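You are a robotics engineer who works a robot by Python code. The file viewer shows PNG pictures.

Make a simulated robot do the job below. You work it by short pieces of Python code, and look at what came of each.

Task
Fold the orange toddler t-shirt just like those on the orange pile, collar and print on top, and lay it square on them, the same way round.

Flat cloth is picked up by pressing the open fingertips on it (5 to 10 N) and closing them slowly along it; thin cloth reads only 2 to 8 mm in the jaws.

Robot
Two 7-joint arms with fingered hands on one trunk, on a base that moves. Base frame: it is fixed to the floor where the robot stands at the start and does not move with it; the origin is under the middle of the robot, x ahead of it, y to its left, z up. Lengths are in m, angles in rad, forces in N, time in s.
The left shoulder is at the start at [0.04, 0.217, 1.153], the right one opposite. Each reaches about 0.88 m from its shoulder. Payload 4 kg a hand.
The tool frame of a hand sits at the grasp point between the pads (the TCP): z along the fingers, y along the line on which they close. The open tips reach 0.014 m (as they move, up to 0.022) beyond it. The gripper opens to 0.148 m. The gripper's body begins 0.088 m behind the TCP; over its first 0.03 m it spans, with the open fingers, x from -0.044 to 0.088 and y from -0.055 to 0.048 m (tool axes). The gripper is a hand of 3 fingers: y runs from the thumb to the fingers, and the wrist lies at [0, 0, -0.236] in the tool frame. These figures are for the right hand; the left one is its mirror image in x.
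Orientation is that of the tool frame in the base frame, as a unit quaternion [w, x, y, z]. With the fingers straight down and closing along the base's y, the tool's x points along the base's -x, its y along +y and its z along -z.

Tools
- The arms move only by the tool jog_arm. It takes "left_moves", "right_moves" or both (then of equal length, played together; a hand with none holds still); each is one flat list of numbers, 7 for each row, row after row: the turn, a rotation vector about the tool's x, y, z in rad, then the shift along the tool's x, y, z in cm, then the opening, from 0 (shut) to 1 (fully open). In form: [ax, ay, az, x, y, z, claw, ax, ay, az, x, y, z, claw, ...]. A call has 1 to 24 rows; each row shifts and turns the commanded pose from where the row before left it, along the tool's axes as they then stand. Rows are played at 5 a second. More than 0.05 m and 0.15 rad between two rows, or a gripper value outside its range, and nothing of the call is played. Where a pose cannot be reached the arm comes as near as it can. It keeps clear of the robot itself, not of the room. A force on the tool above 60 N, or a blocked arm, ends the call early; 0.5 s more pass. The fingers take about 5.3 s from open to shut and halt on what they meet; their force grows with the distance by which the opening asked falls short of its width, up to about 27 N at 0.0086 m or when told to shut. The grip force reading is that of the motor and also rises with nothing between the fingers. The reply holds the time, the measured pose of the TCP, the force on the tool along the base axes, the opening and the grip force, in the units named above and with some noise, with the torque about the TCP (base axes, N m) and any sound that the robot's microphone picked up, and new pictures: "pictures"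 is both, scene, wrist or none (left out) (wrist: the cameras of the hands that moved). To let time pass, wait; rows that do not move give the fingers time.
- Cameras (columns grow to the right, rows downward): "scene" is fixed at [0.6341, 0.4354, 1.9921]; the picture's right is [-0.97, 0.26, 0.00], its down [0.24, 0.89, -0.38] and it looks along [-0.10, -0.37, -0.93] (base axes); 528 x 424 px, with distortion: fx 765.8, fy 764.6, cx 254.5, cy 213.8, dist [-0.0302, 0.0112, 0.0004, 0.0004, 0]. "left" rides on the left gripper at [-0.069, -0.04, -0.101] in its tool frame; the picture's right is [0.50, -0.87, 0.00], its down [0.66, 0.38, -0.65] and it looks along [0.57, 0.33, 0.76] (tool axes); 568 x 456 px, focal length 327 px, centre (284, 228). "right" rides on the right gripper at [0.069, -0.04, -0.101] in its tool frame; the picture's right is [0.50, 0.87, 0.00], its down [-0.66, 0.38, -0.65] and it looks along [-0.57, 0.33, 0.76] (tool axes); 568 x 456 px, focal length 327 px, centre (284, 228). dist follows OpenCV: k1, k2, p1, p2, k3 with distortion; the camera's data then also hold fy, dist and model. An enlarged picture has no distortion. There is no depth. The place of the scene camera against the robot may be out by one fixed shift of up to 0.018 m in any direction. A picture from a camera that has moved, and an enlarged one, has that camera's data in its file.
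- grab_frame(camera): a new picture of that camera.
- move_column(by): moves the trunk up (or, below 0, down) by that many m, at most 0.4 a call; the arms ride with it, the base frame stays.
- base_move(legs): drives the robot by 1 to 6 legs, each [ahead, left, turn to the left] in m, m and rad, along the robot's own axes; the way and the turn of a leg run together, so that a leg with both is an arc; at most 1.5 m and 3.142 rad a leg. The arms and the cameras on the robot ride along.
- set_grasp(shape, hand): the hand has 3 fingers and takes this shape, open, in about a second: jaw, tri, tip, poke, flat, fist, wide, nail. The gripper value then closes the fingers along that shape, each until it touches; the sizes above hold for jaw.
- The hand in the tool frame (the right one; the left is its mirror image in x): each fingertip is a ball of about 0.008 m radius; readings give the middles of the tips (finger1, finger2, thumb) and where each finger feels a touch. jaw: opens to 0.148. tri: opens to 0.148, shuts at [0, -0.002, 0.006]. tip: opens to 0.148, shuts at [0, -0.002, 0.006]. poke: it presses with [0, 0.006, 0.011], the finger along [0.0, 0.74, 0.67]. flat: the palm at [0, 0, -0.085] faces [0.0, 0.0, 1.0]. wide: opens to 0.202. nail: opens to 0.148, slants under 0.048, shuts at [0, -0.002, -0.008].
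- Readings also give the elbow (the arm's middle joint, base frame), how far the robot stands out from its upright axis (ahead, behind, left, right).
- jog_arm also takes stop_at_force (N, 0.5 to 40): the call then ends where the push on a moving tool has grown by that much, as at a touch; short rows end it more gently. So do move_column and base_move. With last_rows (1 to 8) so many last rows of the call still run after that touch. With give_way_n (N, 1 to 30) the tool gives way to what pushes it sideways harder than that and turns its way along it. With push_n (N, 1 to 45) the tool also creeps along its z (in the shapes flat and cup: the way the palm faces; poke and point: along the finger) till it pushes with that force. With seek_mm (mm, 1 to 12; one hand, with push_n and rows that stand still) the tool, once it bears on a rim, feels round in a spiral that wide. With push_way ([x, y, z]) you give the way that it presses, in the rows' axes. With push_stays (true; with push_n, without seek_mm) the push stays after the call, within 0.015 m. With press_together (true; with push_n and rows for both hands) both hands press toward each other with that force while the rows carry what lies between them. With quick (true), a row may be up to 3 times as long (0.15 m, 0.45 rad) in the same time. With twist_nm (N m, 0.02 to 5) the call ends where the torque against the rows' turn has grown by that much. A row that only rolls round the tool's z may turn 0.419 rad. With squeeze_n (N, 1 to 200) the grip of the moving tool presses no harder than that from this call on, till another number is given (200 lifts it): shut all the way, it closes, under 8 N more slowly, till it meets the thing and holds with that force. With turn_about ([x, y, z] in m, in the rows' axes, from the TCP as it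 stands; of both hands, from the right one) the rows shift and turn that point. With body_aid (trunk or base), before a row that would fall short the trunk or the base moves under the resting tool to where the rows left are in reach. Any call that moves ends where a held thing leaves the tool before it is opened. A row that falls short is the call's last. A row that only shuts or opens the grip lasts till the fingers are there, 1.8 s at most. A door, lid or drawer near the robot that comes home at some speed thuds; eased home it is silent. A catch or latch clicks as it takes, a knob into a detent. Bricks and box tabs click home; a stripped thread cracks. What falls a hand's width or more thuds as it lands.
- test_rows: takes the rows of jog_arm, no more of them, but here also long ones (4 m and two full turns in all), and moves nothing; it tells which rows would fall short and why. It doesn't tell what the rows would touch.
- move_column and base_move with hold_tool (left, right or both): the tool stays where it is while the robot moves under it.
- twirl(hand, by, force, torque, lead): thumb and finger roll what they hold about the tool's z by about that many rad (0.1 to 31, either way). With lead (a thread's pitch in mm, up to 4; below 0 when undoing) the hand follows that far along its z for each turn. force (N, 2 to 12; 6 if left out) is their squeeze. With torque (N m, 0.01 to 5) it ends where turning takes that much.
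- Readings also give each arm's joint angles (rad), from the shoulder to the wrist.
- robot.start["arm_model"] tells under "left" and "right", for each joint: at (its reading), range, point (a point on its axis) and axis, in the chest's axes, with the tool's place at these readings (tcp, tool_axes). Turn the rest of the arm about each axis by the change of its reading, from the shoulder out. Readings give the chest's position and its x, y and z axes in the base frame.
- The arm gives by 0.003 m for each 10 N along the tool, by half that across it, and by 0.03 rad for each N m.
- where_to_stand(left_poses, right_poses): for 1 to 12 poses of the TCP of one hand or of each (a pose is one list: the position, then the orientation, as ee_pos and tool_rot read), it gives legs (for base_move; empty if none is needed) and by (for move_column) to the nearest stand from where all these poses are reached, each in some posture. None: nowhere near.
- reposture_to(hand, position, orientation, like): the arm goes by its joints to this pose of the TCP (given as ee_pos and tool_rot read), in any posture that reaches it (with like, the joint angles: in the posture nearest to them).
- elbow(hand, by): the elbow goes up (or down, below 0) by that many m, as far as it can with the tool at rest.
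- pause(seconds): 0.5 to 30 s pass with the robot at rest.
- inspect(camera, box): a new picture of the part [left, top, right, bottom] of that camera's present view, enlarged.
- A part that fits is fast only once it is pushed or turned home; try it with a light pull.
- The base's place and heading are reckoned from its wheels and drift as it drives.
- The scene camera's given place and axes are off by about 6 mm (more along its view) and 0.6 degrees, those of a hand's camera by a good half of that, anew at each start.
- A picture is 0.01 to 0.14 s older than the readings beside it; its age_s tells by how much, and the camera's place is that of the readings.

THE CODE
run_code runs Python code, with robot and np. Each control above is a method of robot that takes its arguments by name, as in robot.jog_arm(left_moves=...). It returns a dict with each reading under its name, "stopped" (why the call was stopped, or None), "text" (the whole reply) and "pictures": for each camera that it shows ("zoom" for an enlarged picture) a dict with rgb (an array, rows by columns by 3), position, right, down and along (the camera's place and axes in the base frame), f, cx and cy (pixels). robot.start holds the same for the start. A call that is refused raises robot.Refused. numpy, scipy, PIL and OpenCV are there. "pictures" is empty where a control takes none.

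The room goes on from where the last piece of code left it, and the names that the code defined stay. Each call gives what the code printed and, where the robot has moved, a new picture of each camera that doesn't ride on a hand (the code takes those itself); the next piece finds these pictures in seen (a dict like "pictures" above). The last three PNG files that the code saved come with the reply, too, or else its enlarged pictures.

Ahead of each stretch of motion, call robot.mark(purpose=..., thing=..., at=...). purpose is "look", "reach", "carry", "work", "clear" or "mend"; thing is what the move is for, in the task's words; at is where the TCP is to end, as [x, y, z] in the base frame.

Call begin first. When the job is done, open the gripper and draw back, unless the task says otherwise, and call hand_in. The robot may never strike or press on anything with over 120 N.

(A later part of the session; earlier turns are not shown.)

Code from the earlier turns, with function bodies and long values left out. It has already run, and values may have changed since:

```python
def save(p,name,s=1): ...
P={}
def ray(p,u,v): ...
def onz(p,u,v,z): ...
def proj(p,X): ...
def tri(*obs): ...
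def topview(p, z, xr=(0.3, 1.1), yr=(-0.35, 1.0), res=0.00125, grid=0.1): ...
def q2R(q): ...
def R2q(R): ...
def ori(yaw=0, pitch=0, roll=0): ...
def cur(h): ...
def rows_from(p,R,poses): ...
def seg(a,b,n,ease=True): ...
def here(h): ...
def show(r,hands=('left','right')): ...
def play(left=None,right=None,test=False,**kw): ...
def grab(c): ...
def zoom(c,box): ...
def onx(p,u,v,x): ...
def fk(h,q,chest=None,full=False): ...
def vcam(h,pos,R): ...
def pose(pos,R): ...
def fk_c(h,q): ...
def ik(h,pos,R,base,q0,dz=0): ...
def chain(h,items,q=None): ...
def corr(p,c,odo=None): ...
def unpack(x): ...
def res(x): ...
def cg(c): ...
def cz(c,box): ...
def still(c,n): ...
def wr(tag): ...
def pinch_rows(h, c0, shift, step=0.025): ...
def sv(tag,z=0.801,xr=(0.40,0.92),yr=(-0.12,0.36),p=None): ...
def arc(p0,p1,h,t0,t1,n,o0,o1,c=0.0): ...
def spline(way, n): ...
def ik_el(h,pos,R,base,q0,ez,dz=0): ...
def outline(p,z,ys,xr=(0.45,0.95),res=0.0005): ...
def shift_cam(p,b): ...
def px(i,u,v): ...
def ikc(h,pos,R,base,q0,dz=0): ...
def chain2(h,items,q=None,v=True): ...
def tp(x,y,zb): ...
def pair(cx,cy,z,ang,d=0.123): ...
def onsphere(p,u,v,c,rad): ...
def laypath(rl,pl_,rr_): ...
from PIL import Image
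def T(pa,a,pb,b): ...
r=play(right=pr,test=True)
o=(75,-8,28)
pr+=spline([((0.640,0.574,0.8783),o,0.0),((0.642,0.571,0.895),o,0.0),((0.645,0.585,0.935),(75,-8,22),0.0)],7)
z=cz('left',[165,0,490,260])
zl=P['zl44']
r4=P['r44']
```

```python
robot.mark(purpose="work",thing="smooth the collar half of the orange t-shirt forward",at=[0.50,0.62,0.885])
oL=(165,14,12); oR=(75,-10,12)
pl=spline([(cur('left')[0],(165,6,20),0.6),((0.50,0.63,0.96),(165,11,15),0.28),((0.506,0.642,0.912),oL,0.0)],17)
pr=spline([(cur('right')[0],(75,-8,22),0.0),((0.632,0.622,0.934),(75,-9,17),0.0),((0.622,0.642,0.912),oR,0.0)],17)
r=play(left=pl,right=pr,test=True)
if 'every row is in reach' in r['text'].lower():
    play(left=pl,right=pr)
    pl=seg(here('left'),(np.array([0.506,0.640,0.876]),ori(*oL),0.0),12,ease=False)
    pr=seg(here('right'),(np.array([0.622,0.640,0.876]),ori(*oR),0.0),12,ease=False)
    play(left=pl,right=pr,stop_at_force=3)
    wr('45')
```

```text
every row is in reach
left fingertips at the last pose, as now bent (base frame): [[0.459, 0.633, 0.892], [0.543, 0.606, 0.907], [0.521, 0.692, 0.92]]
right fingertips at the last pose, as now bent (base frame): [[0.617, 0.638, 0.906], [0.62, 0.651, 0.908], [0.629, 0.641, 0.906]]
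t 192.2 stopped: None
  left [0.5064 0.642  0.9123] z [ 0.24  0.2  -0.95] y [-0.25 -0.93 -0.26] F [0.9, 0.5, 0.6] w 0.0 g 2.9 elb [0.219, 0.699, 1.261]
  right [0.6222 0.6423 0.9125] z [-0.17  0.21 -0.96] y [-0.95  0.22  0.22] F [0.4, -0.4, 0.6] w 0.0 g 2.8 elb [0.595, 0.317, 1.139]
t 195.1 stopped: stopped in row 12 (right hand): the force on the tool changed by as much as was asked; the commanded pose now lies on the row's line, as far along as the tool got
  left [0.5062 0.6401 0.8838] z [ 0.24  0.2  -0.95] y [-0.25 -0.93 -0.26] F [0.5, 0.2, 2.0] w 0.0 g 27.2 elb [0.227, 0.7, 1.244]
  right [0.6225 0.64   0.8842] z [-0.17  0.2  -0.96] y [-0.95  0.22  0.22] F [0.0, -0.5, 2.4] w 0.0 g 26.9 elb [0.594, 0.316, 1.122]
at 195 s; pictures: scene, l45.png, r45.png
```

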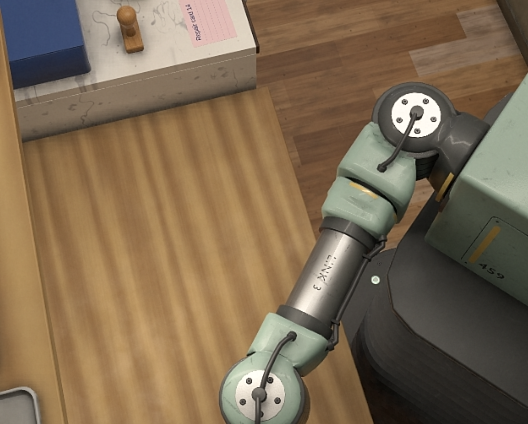

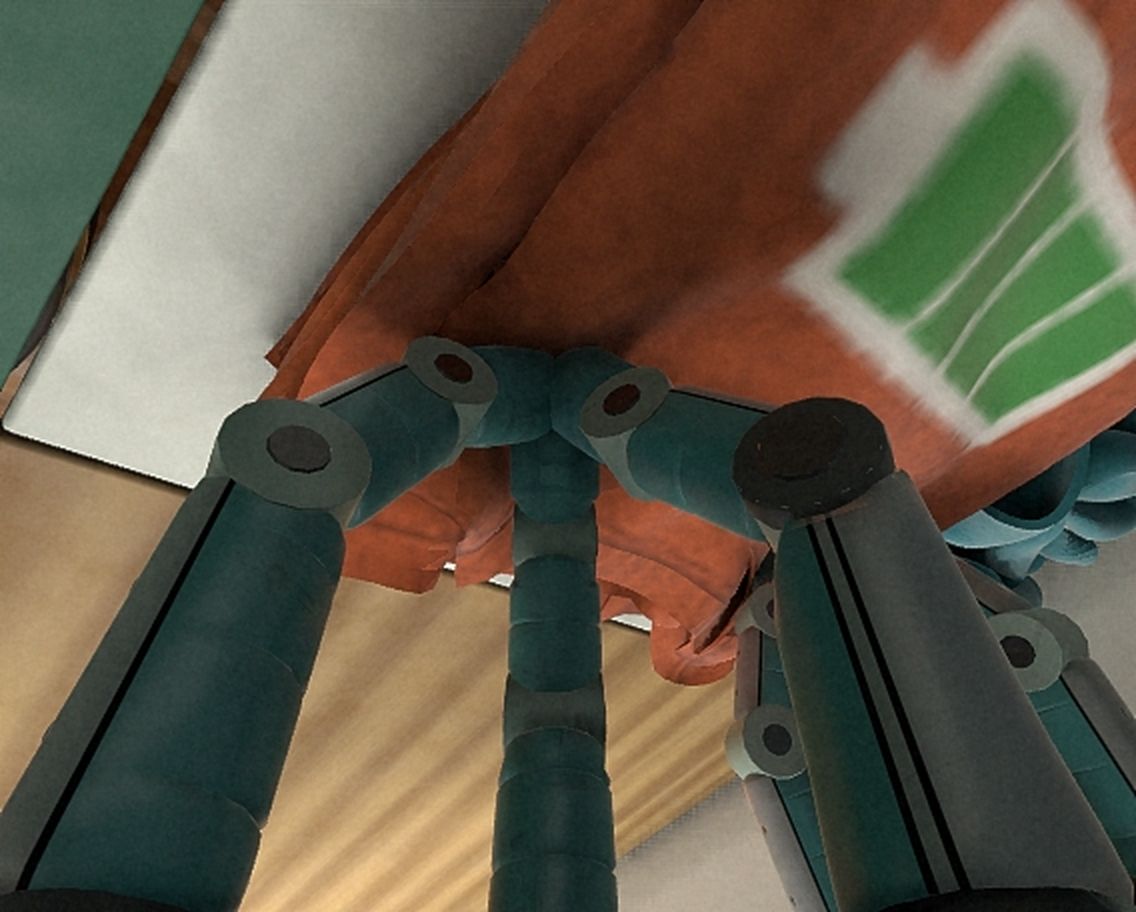

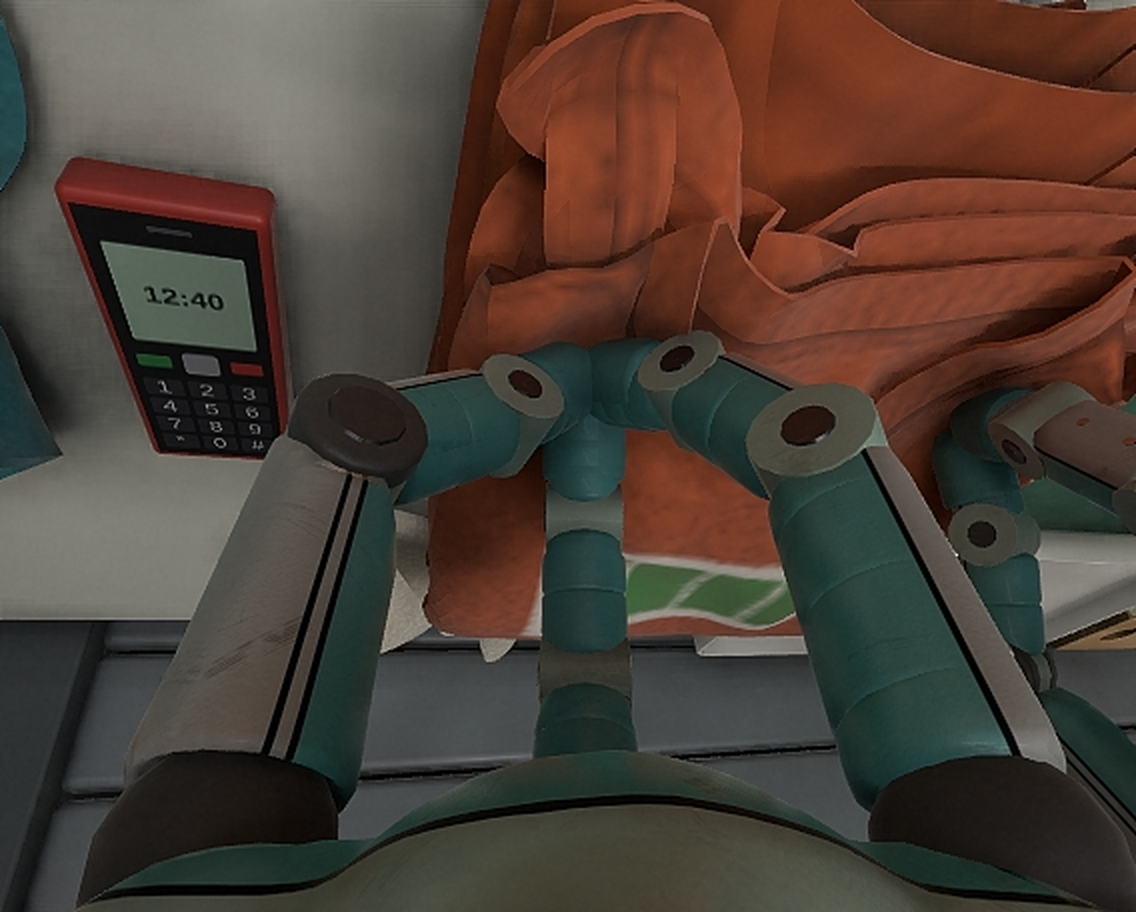

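```python
pl=seg(here('left'),(cur('left')[0]+np.array([-0.004,-0.011,0.0]),ori(*oL),0.0),6)
pr=seg(here('right'),(cur('right')[0]+np.array([0.001,-0.011,0.0]),ori(*oR),0.0),6)
play(left=pl,right=pr); wr('46')
a=topview(P['r45'],0.872,xr=(0.46,0.68),yr=(0.54,0.80),res=0.0005,grid=0.02)
b=topview(P['r46'],0.872,xr=(0.46,0.68),yr=(0.54,0.80),res=0.0005,grid=0.02)
c=topview(P['l45'],0.872,xr=(0.46,0.68),yr=(0.54,0.80),res=0.0005,grid=0.02)
d=topview(P['l46'],0.872,xr=(0.46,0.68),yr=(0.54,0.80),res=0.0005,grid=0.02)
Image.fromarray(np.vstack([np.hstack([a,b]),np.hstack([c,d])])).save('c.png')
```

```text
t 196.8 stopped: None
  left [0.5021 0.629  0.8841] z [ 0.24  0.21 -0.95] y [-0.26 -0.93 -0.27] F [1.0, 1.6, 1.4] w 0.0 g 26.9 elb [0.229, 0.698, 1.246]
  right [0.6232 0.6284 0.8846] z [-0.17  0.2  -0.96] y [-0.95  0.21  0.22] F [0.1, 0.4, 1.5] w 0.0 g 26.7 elb [0.608, 0.301, 1.12]
at 198 s; pictures: scene, l46.png, r46.png, c.png
```

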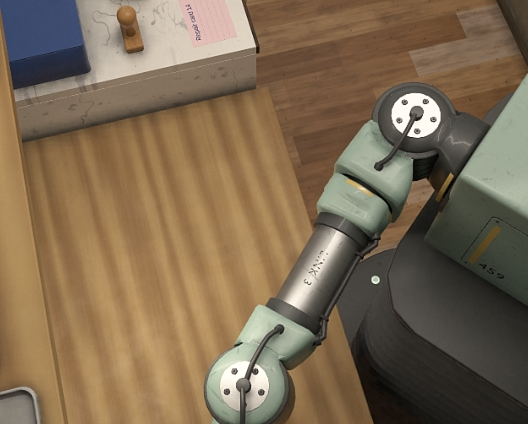

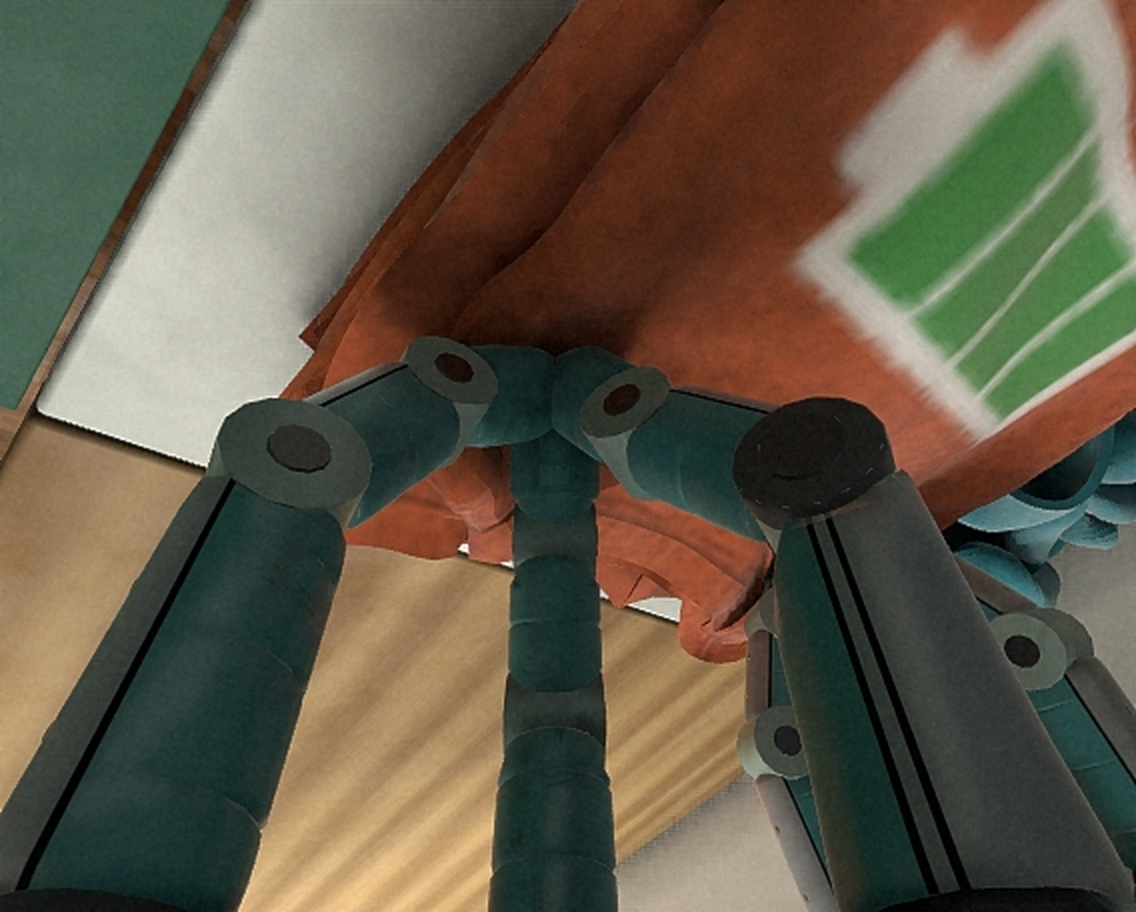

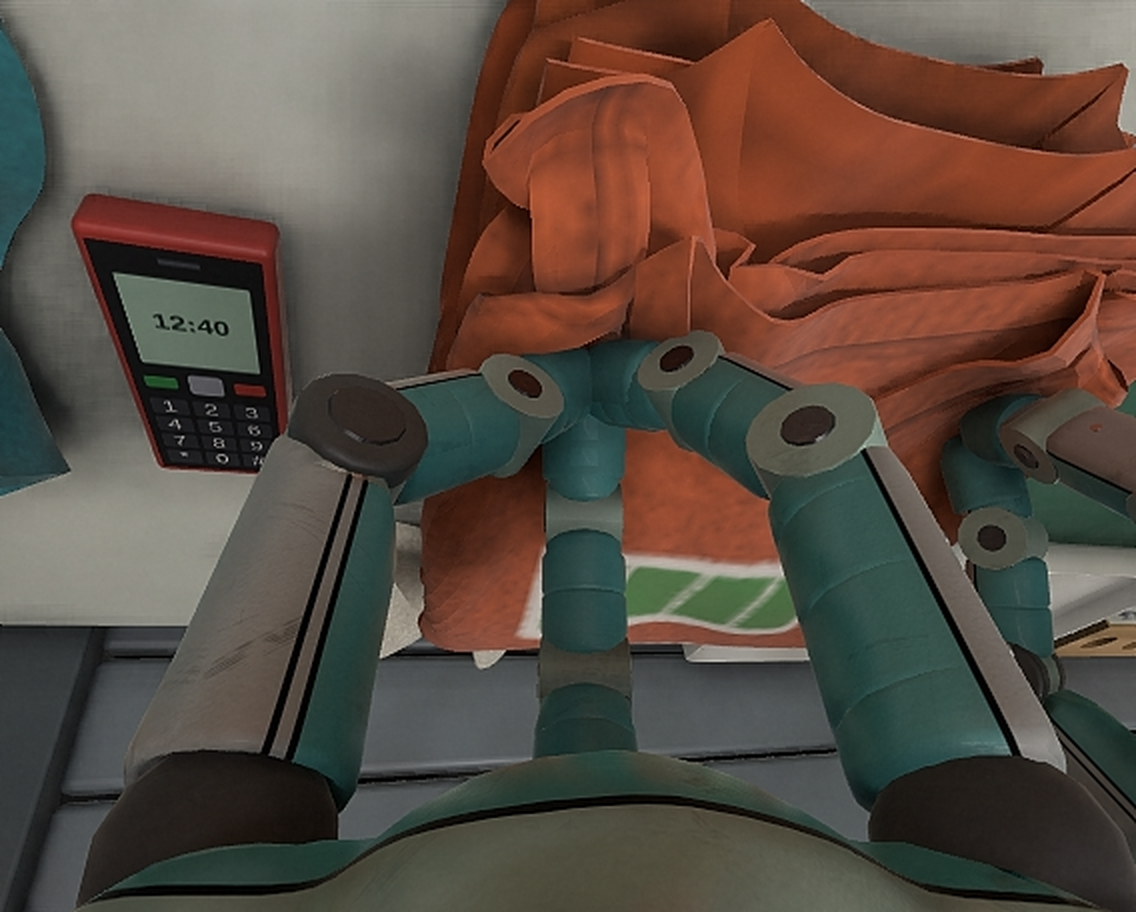

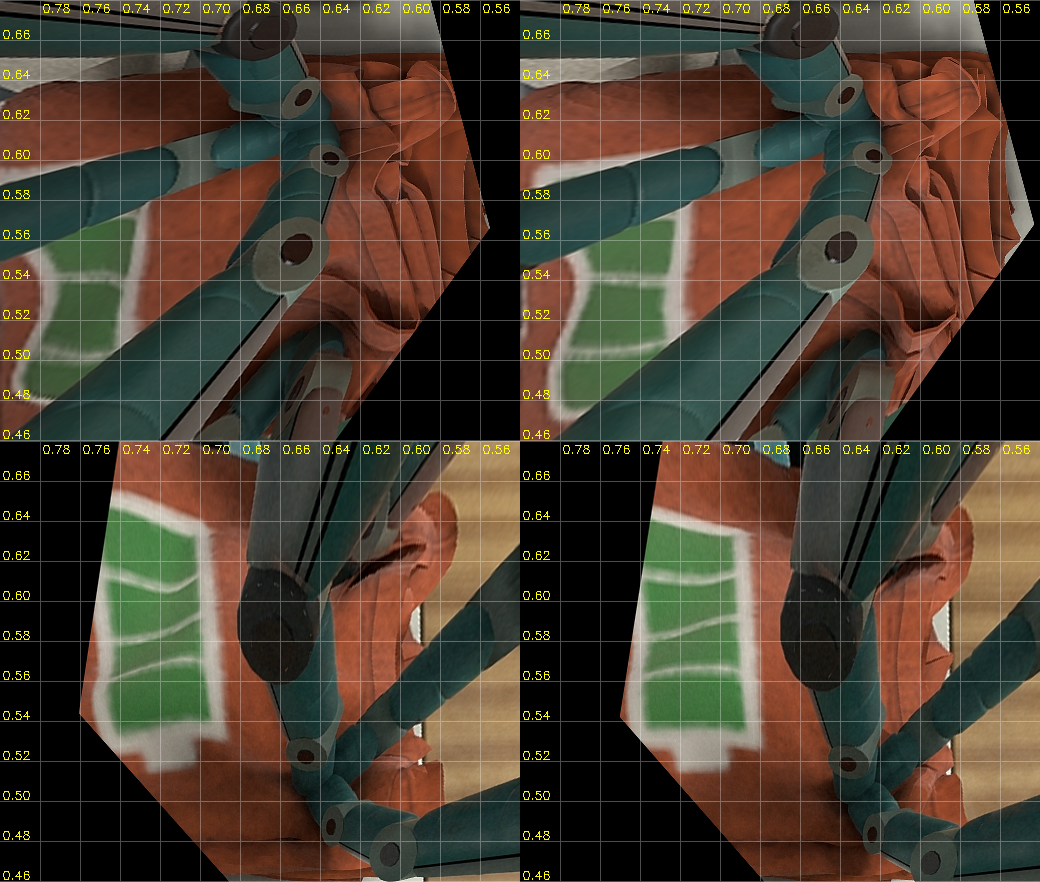

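```python
pL=cur('left')[0]+np.array([-0.004,-0.013,0.0]); pR=cur('right')[0]+np.array([0.001,-0.013,0.0])
pl=seg(here('left'),(pL,ori(*oL),0.0),7); pr=seg(here('right'),(pR,ori(*oR),0.0),7)
play(left=pl,right=pr)
robot.mark(purpose="clear",thing="folded orange t-shirt on the pile",at=[0.48,0.63,1.03])
pl=seg(here('left'),(pL+np.array([0,0,0.035]),ori(*oL),0.0),4,ease=False)+spline([(pL+np.array([0,0,0.035]),oL,0.0),((0.49,0.622,0.98),(165,10,16),0.35),((0.475,0.63,1.035),(165,4,20),0.7)],18)
pr=seg(here('right'),(pR+np.array([0,0,0.035]),ori(*oR),0.0),4,ease=False)+spline([(pR+np.array([0,0,0.035]),oR,0.0),((0.632,0.605,0.98),(75,-6,8),0.35),((0.645,0.60,1.035),(75,-3,3),0.7)],18)
r=play(left=pl,right=pr,test=True)
if 'every row is in reach' in r['text'].lower():
    play(left=pl,right=pr); wr('47')
    a=topview(P['l47'],0.878,xr=(0.44,0.70),yr=(0.53,0.83),res=0.0005,grid=0.02)
    b=topview(P['r47'],0.878,xr=(0.44,0.70),yr=(0.53,0.83),res=0.0005,grid=0.02)
    Image.fromarray(np.hstack([a,b])).save('c.png')
```

```text
t 199.5 stopped: None
  left [0.4978 0.6161 0.8839] z [ 0.24  0.2  -0.95] y [-0.25 -0.93 -0.26] F [1.9, 2.1, 1.8] w 0.0 g 27.5 elb [0.232, 0.697, 1.246]
  right [0.6237 0.6158 0.8844] z [-0.17  0.2  -0.96] y [-0.95  0.22  0.22] F [0.2, 1.0, 1.2] w 0.0 g 27.4 elb [0.621, 0.287, 1.118]
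every row is in reach
left fingertips at the last pose, as now bent (base frame): [[0.469, 0.631, 1.028], [0.479, 0.627, 1.028], [0.476, 0.637, 1.031]]
right fingertips at the last pose, as now bent (base frame): [[0.64, 0.597, 1.029], [0.643, 0.606, 1.03], [0.65, 0.599, 1.029]]
t 205.0 stopped: None
  left [0.4747 0.6302 1.0342] z [ 0.07  0.34 -0.94] y [-0.26 -0.9  -0.35] F [1.3, -0.2, -0.2] w 0.102 g 0.1 elb [0.214, 0.65, 1.358]
  right [0.6448 0.6005 1.035 ] z [-0.06  0.05 -1.  ] y [-0.96  0.26  0.07] F [-0.4, -0.5, -0.3] w 0.1004 g 0.1 elb [0.584, 0.316, 1.234]
at 205 s; pictures: scene, l47.png, r47.png, c.png
```

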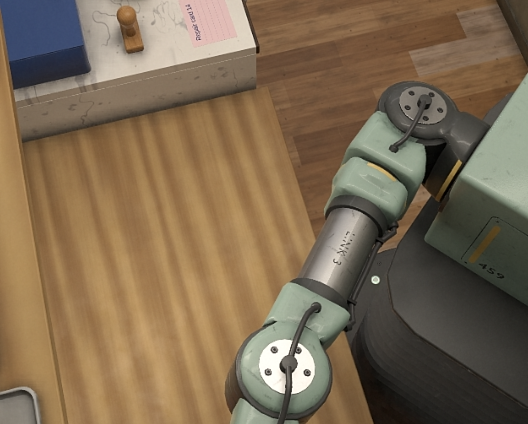

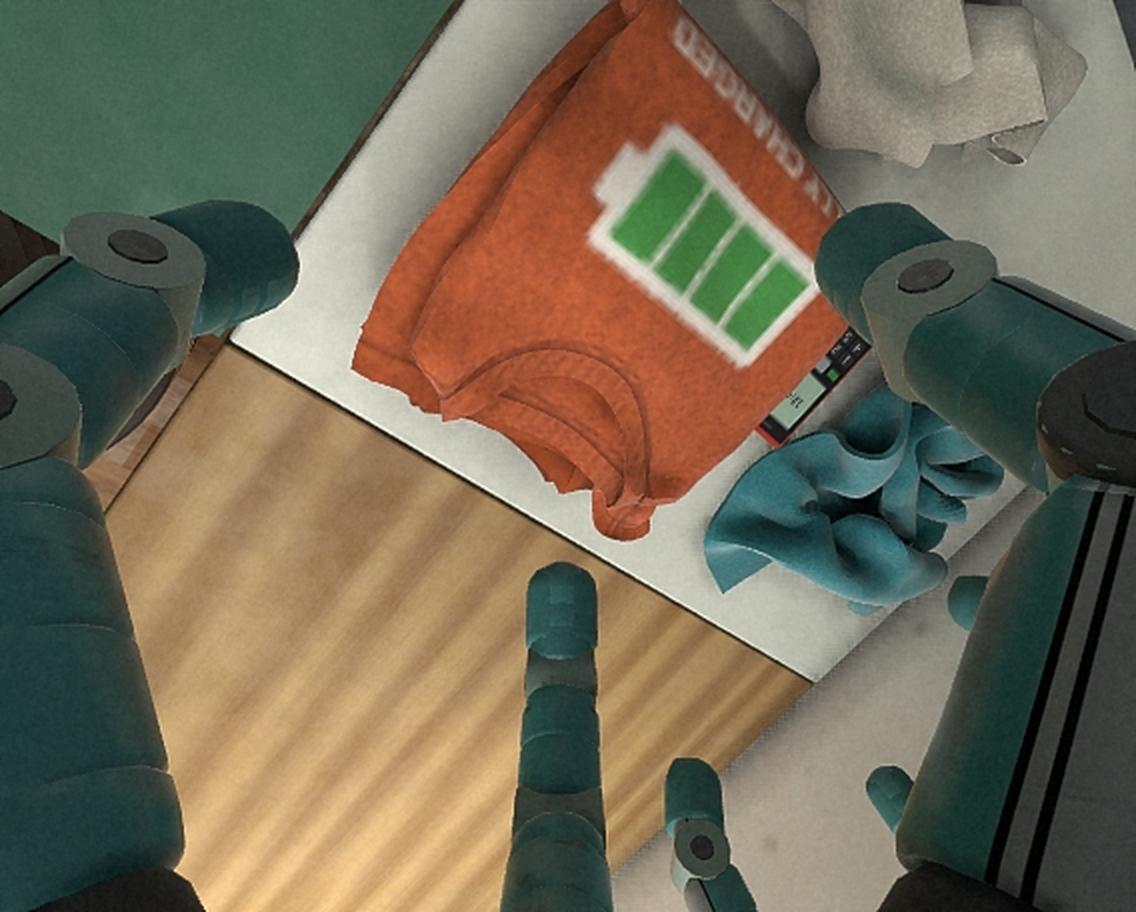

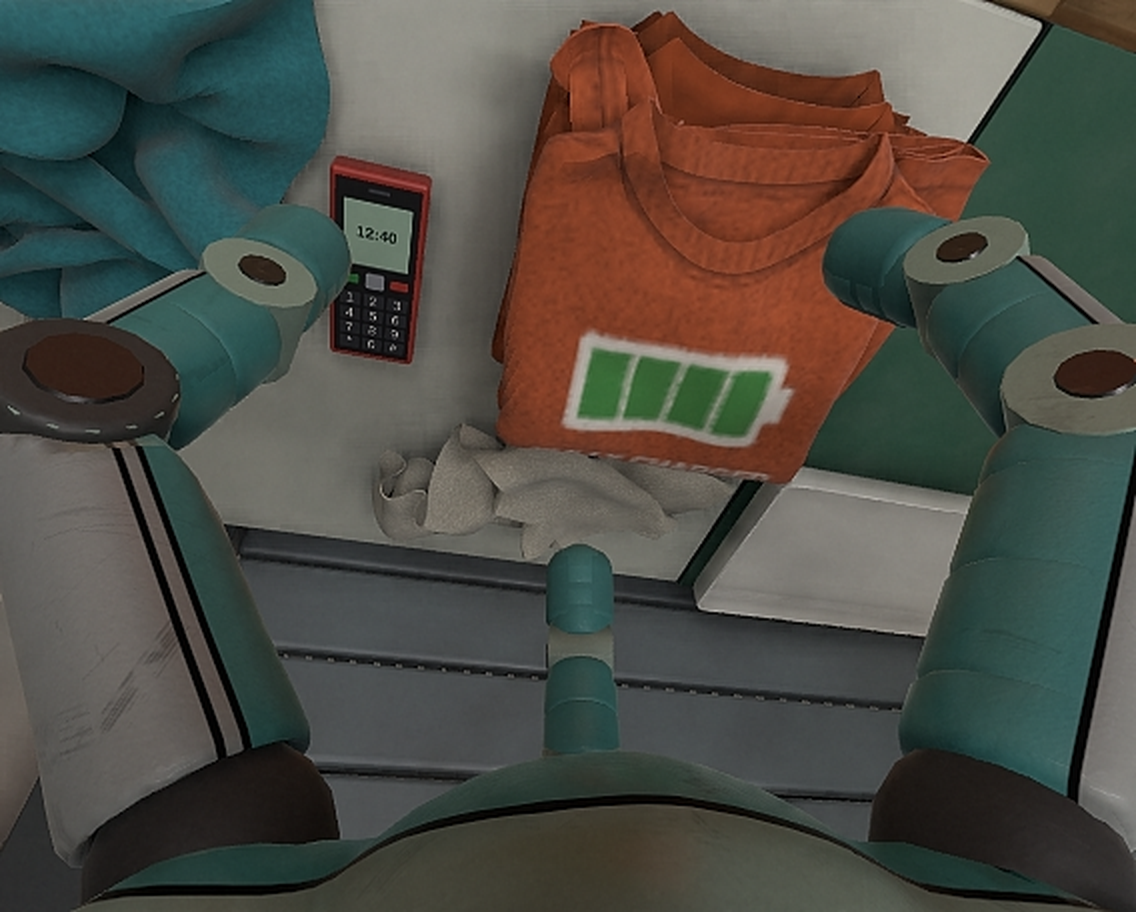

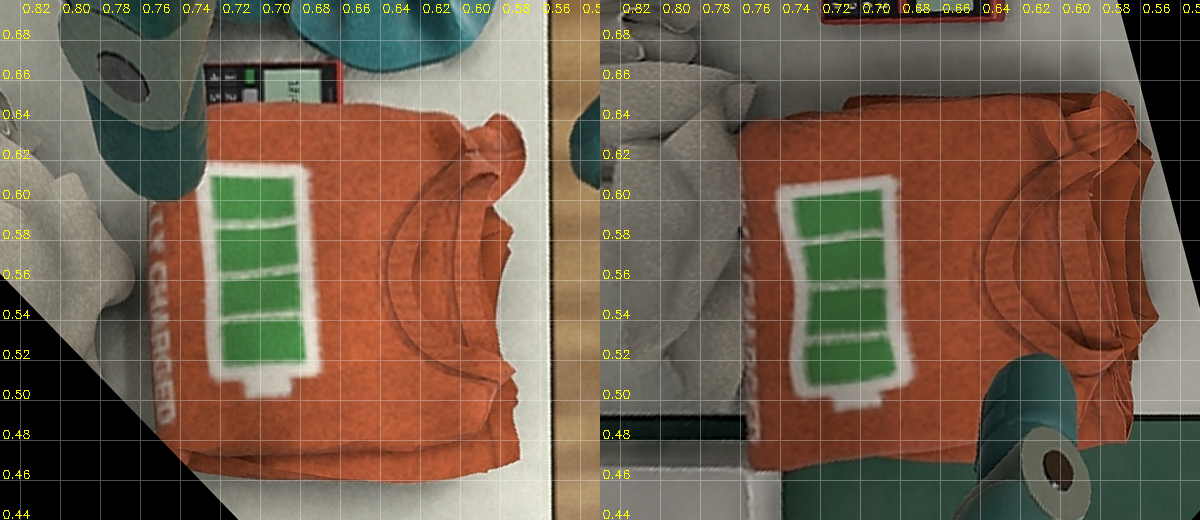

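```python
zl=cz('left',[150,0,460,280]); zr=cz('right',[235,0,505,250])
P['zl47']=zl; P['zr47']=zr
save(zl,'a.png',2); save(zr,'b.png',2)
l,r_=P['l47'],P['r47']
for nm,a,b in [('bat near top',(588,238),(787,360)),('bat far top',(745,367),(581,333)),('bat near bot',(671,124),(749,445)),('collar near tip',(444,420),(885,134)),('hem near',(353,367),(980,148)),('near fold corner',(622,0),(790,482))]:
    print(nm,T(l,a,r_,b))
```

```text
bat near top (array([0.5123, 0.6708, 0.8826]), 0.0003)
bat far top (array([0.6138, 0.6781, 0.8839]), 0.0012)
bat near bot (array([0.508 , 0.7219, 0.888 ]), 0.0012)
collar near tip (array([0.5192, 0.5705, 0.8679]), 0.0004)
hem near (array([0.4744, 0.5666, 0.8625]), 0.0)
near fold corner (array([0.4695, 0.74  , 0.8862]), 0.0054)
at 205 s; pictures: a.png, b.png
```

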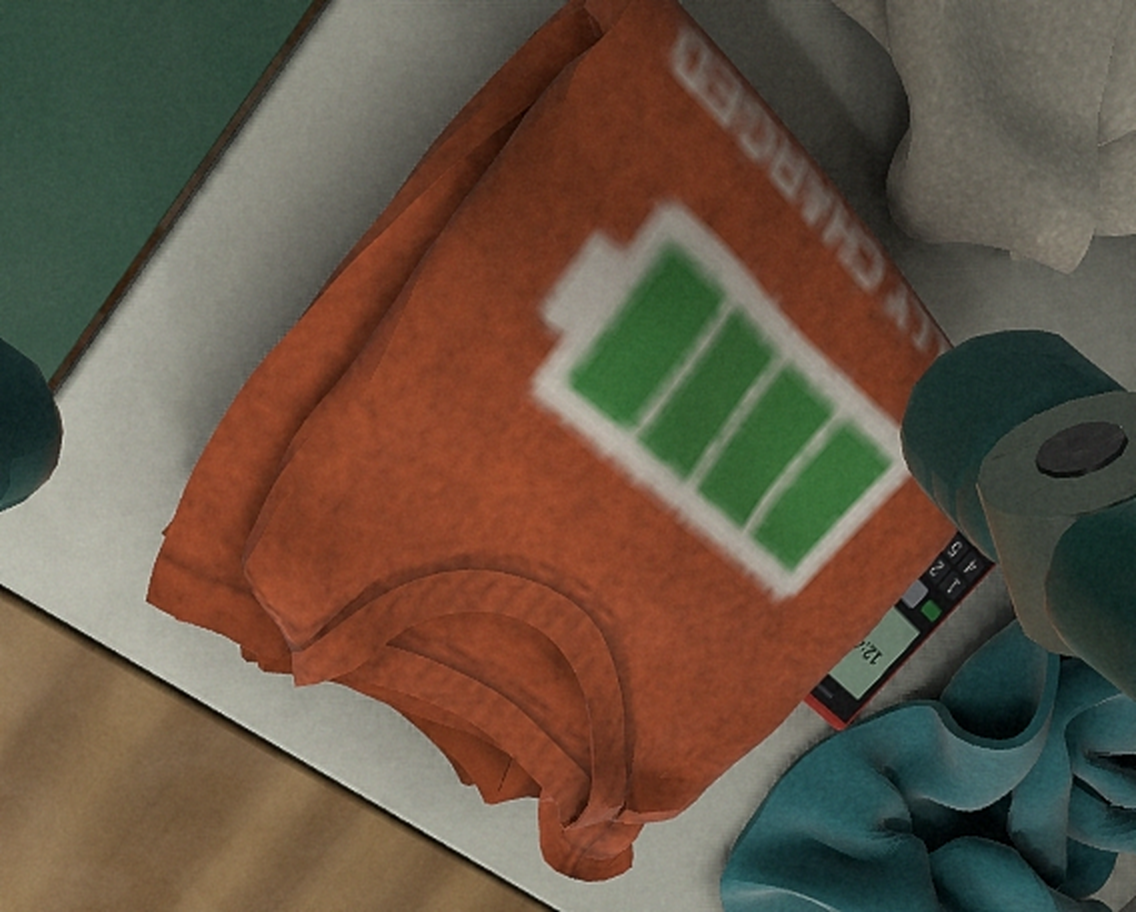

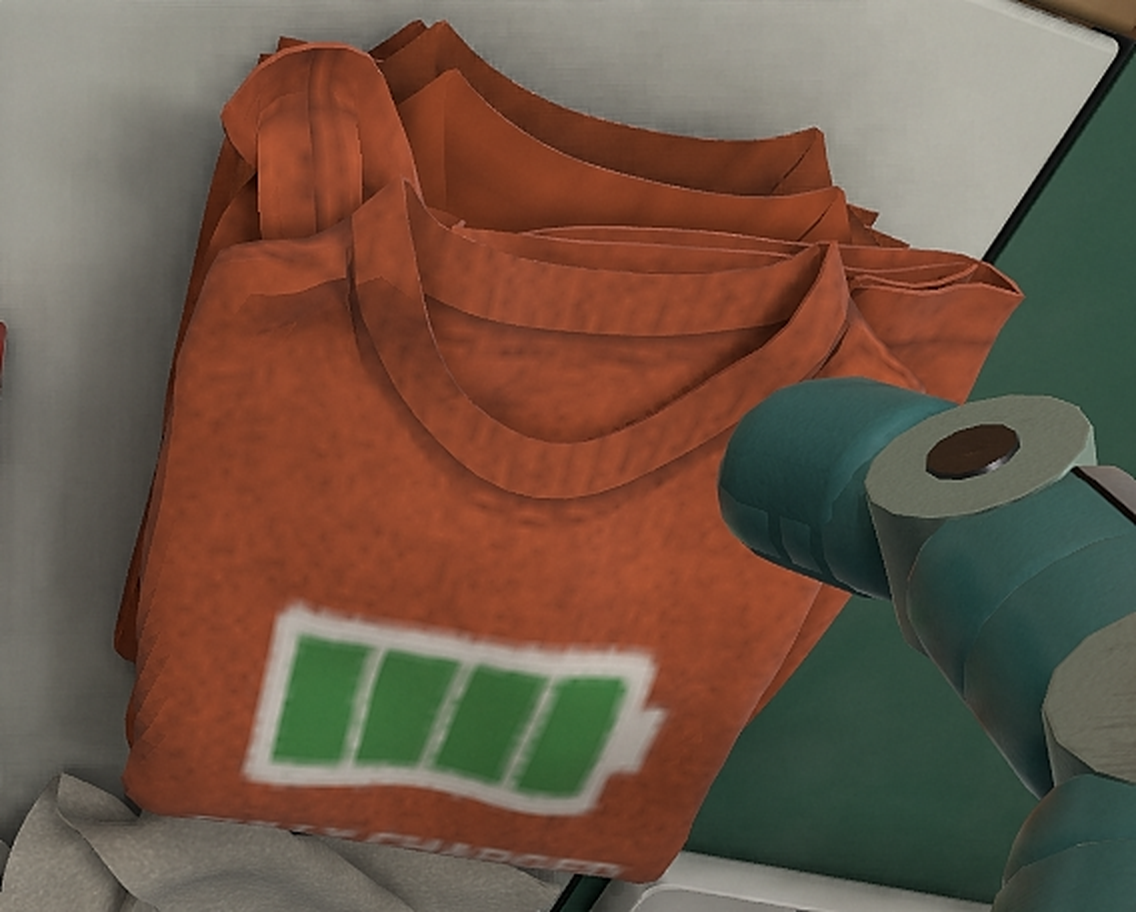

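```python
robot.mark(purpose="clear",thing="folded orange t-shirt on the pile",at=[0.46,0.59,1.09])
pl=spline([(cur('left')[0],(165,4,20),0.7),((0.46,0.59,1.09),(165,4,24),1.0)],10)
pr=spline([(cur('right')[0],(75,-3,3),0.7),((0.635,0.54,1.09),(75,-3,6),1.0)],10)
r=play(left=pl,right=pr,test=True)
if 'every row is in reach' in r['text'].lower():
    play(left=pl,right=pr); wr('48')
    a=topview(P['l1'],0.805,xr=(0.40,0.90),yr=(0.50,0.95),res=0.001,grid=0.05)
    b=topview(P['r48'],0.805,xr=(0.40,0.90),yr=(0.50,0.95),res=0.001,grid=0.05)
    c=topview(P['l48'],0.805,xr=(0.40,0.90),yr=(0.50,0.95),res=0.001,grid=0.05)
    Image.fromarray(np.hstack([a,b,c])).save('c.png')
```

```text
every row is in reach
left fingertips at the last pose, as now bent (base frame): [[0.404, 0.58, 1.074], [0.503, 0.553, 1.07], [0.476, 0.644, 1.108]]
right fingertips at the last pose, as now bent (base frame): [[0.593, 0.499, 1.082], [0.619, 0.598, 1.09], [0.692, 0.526, 1.08]]
t 208.2 stopped: None
  left [0.4607 0.5898 1.0898] z [ 0.07  0.4  -0.91] y [-0.26 -0.88 -0.41] F [1.4, 0.8, 0.2] w 0.1472 g 0.0 elb [0.208, 0.616, 1.399]
  right [0.6352 0.5401 1.09  ] z [-0.05  0.1  -0.99] y [-0.97  0.25  0.07] F [0.3, -0.3, -0.3] w 0.1472 g 0.1 elb [0.635, 0.24, 1.268]
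at 208 s; pictures: scene, l48.png, r48.png, c.png
```

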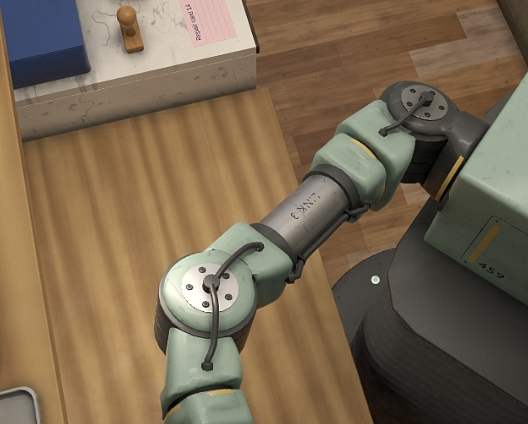

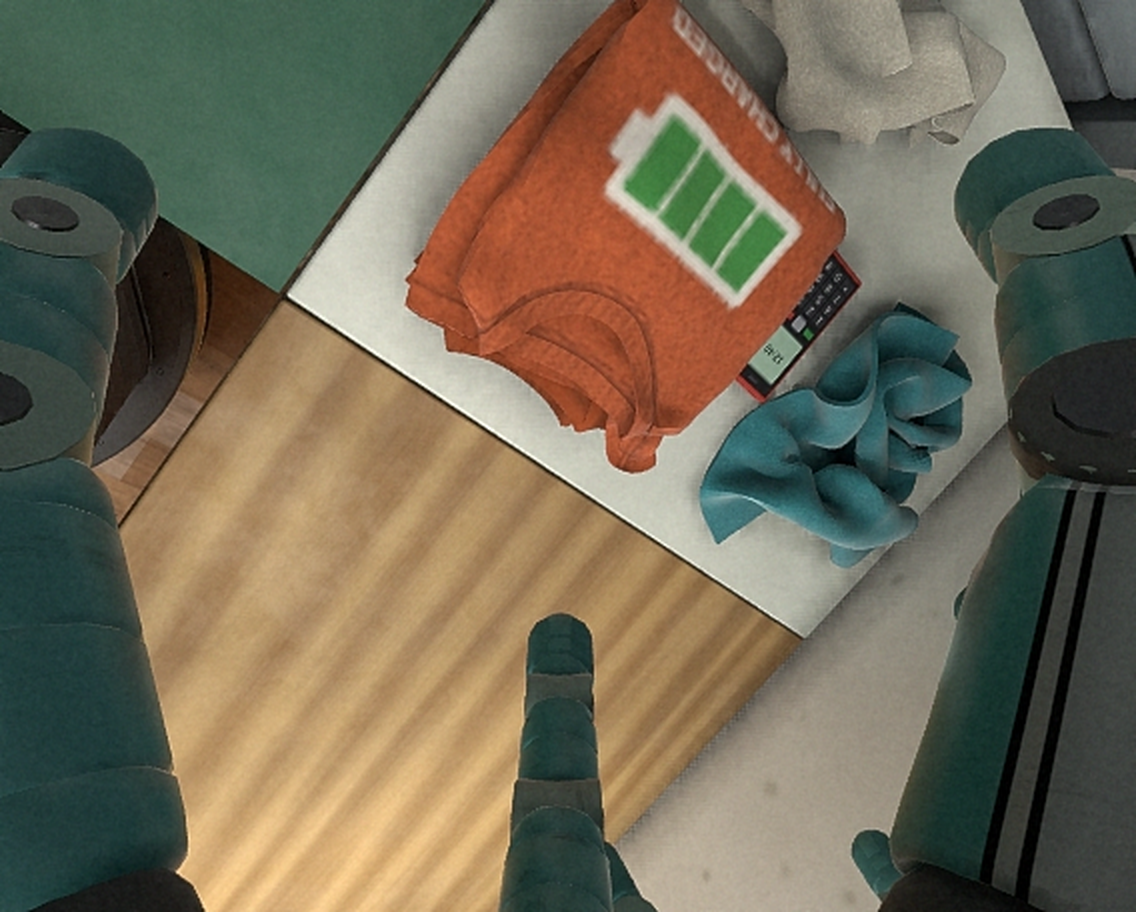

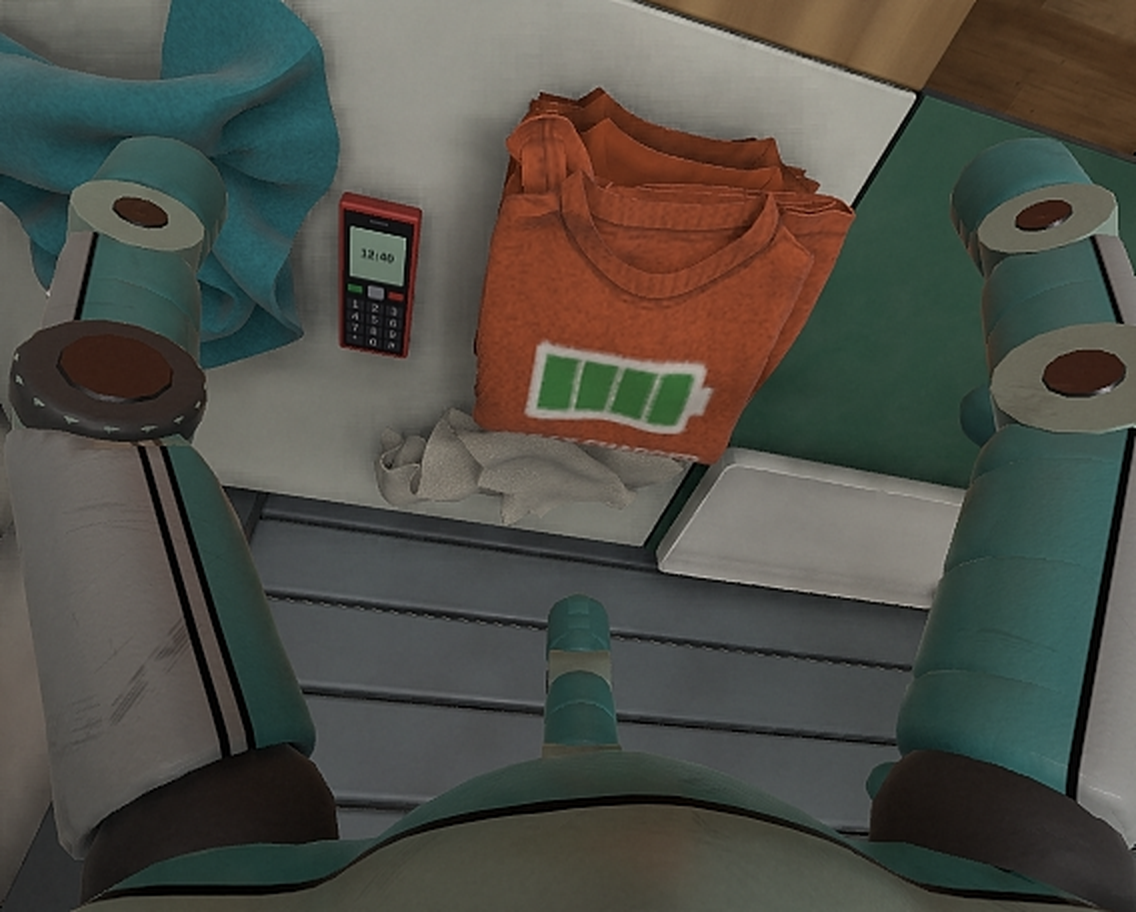

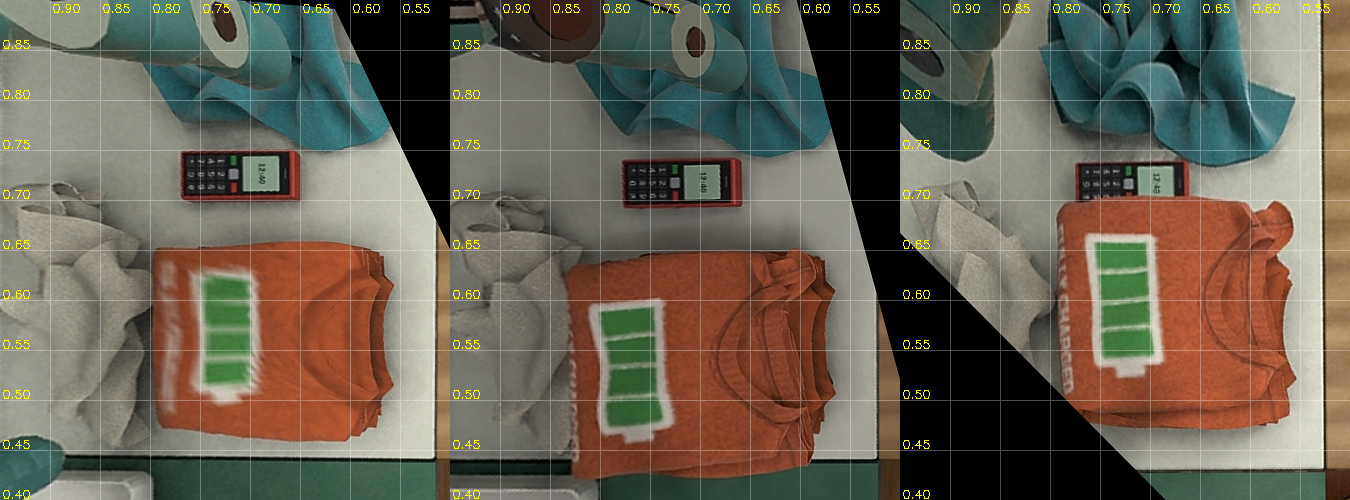

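Request:
hand_in()

```text
Handed in.
```

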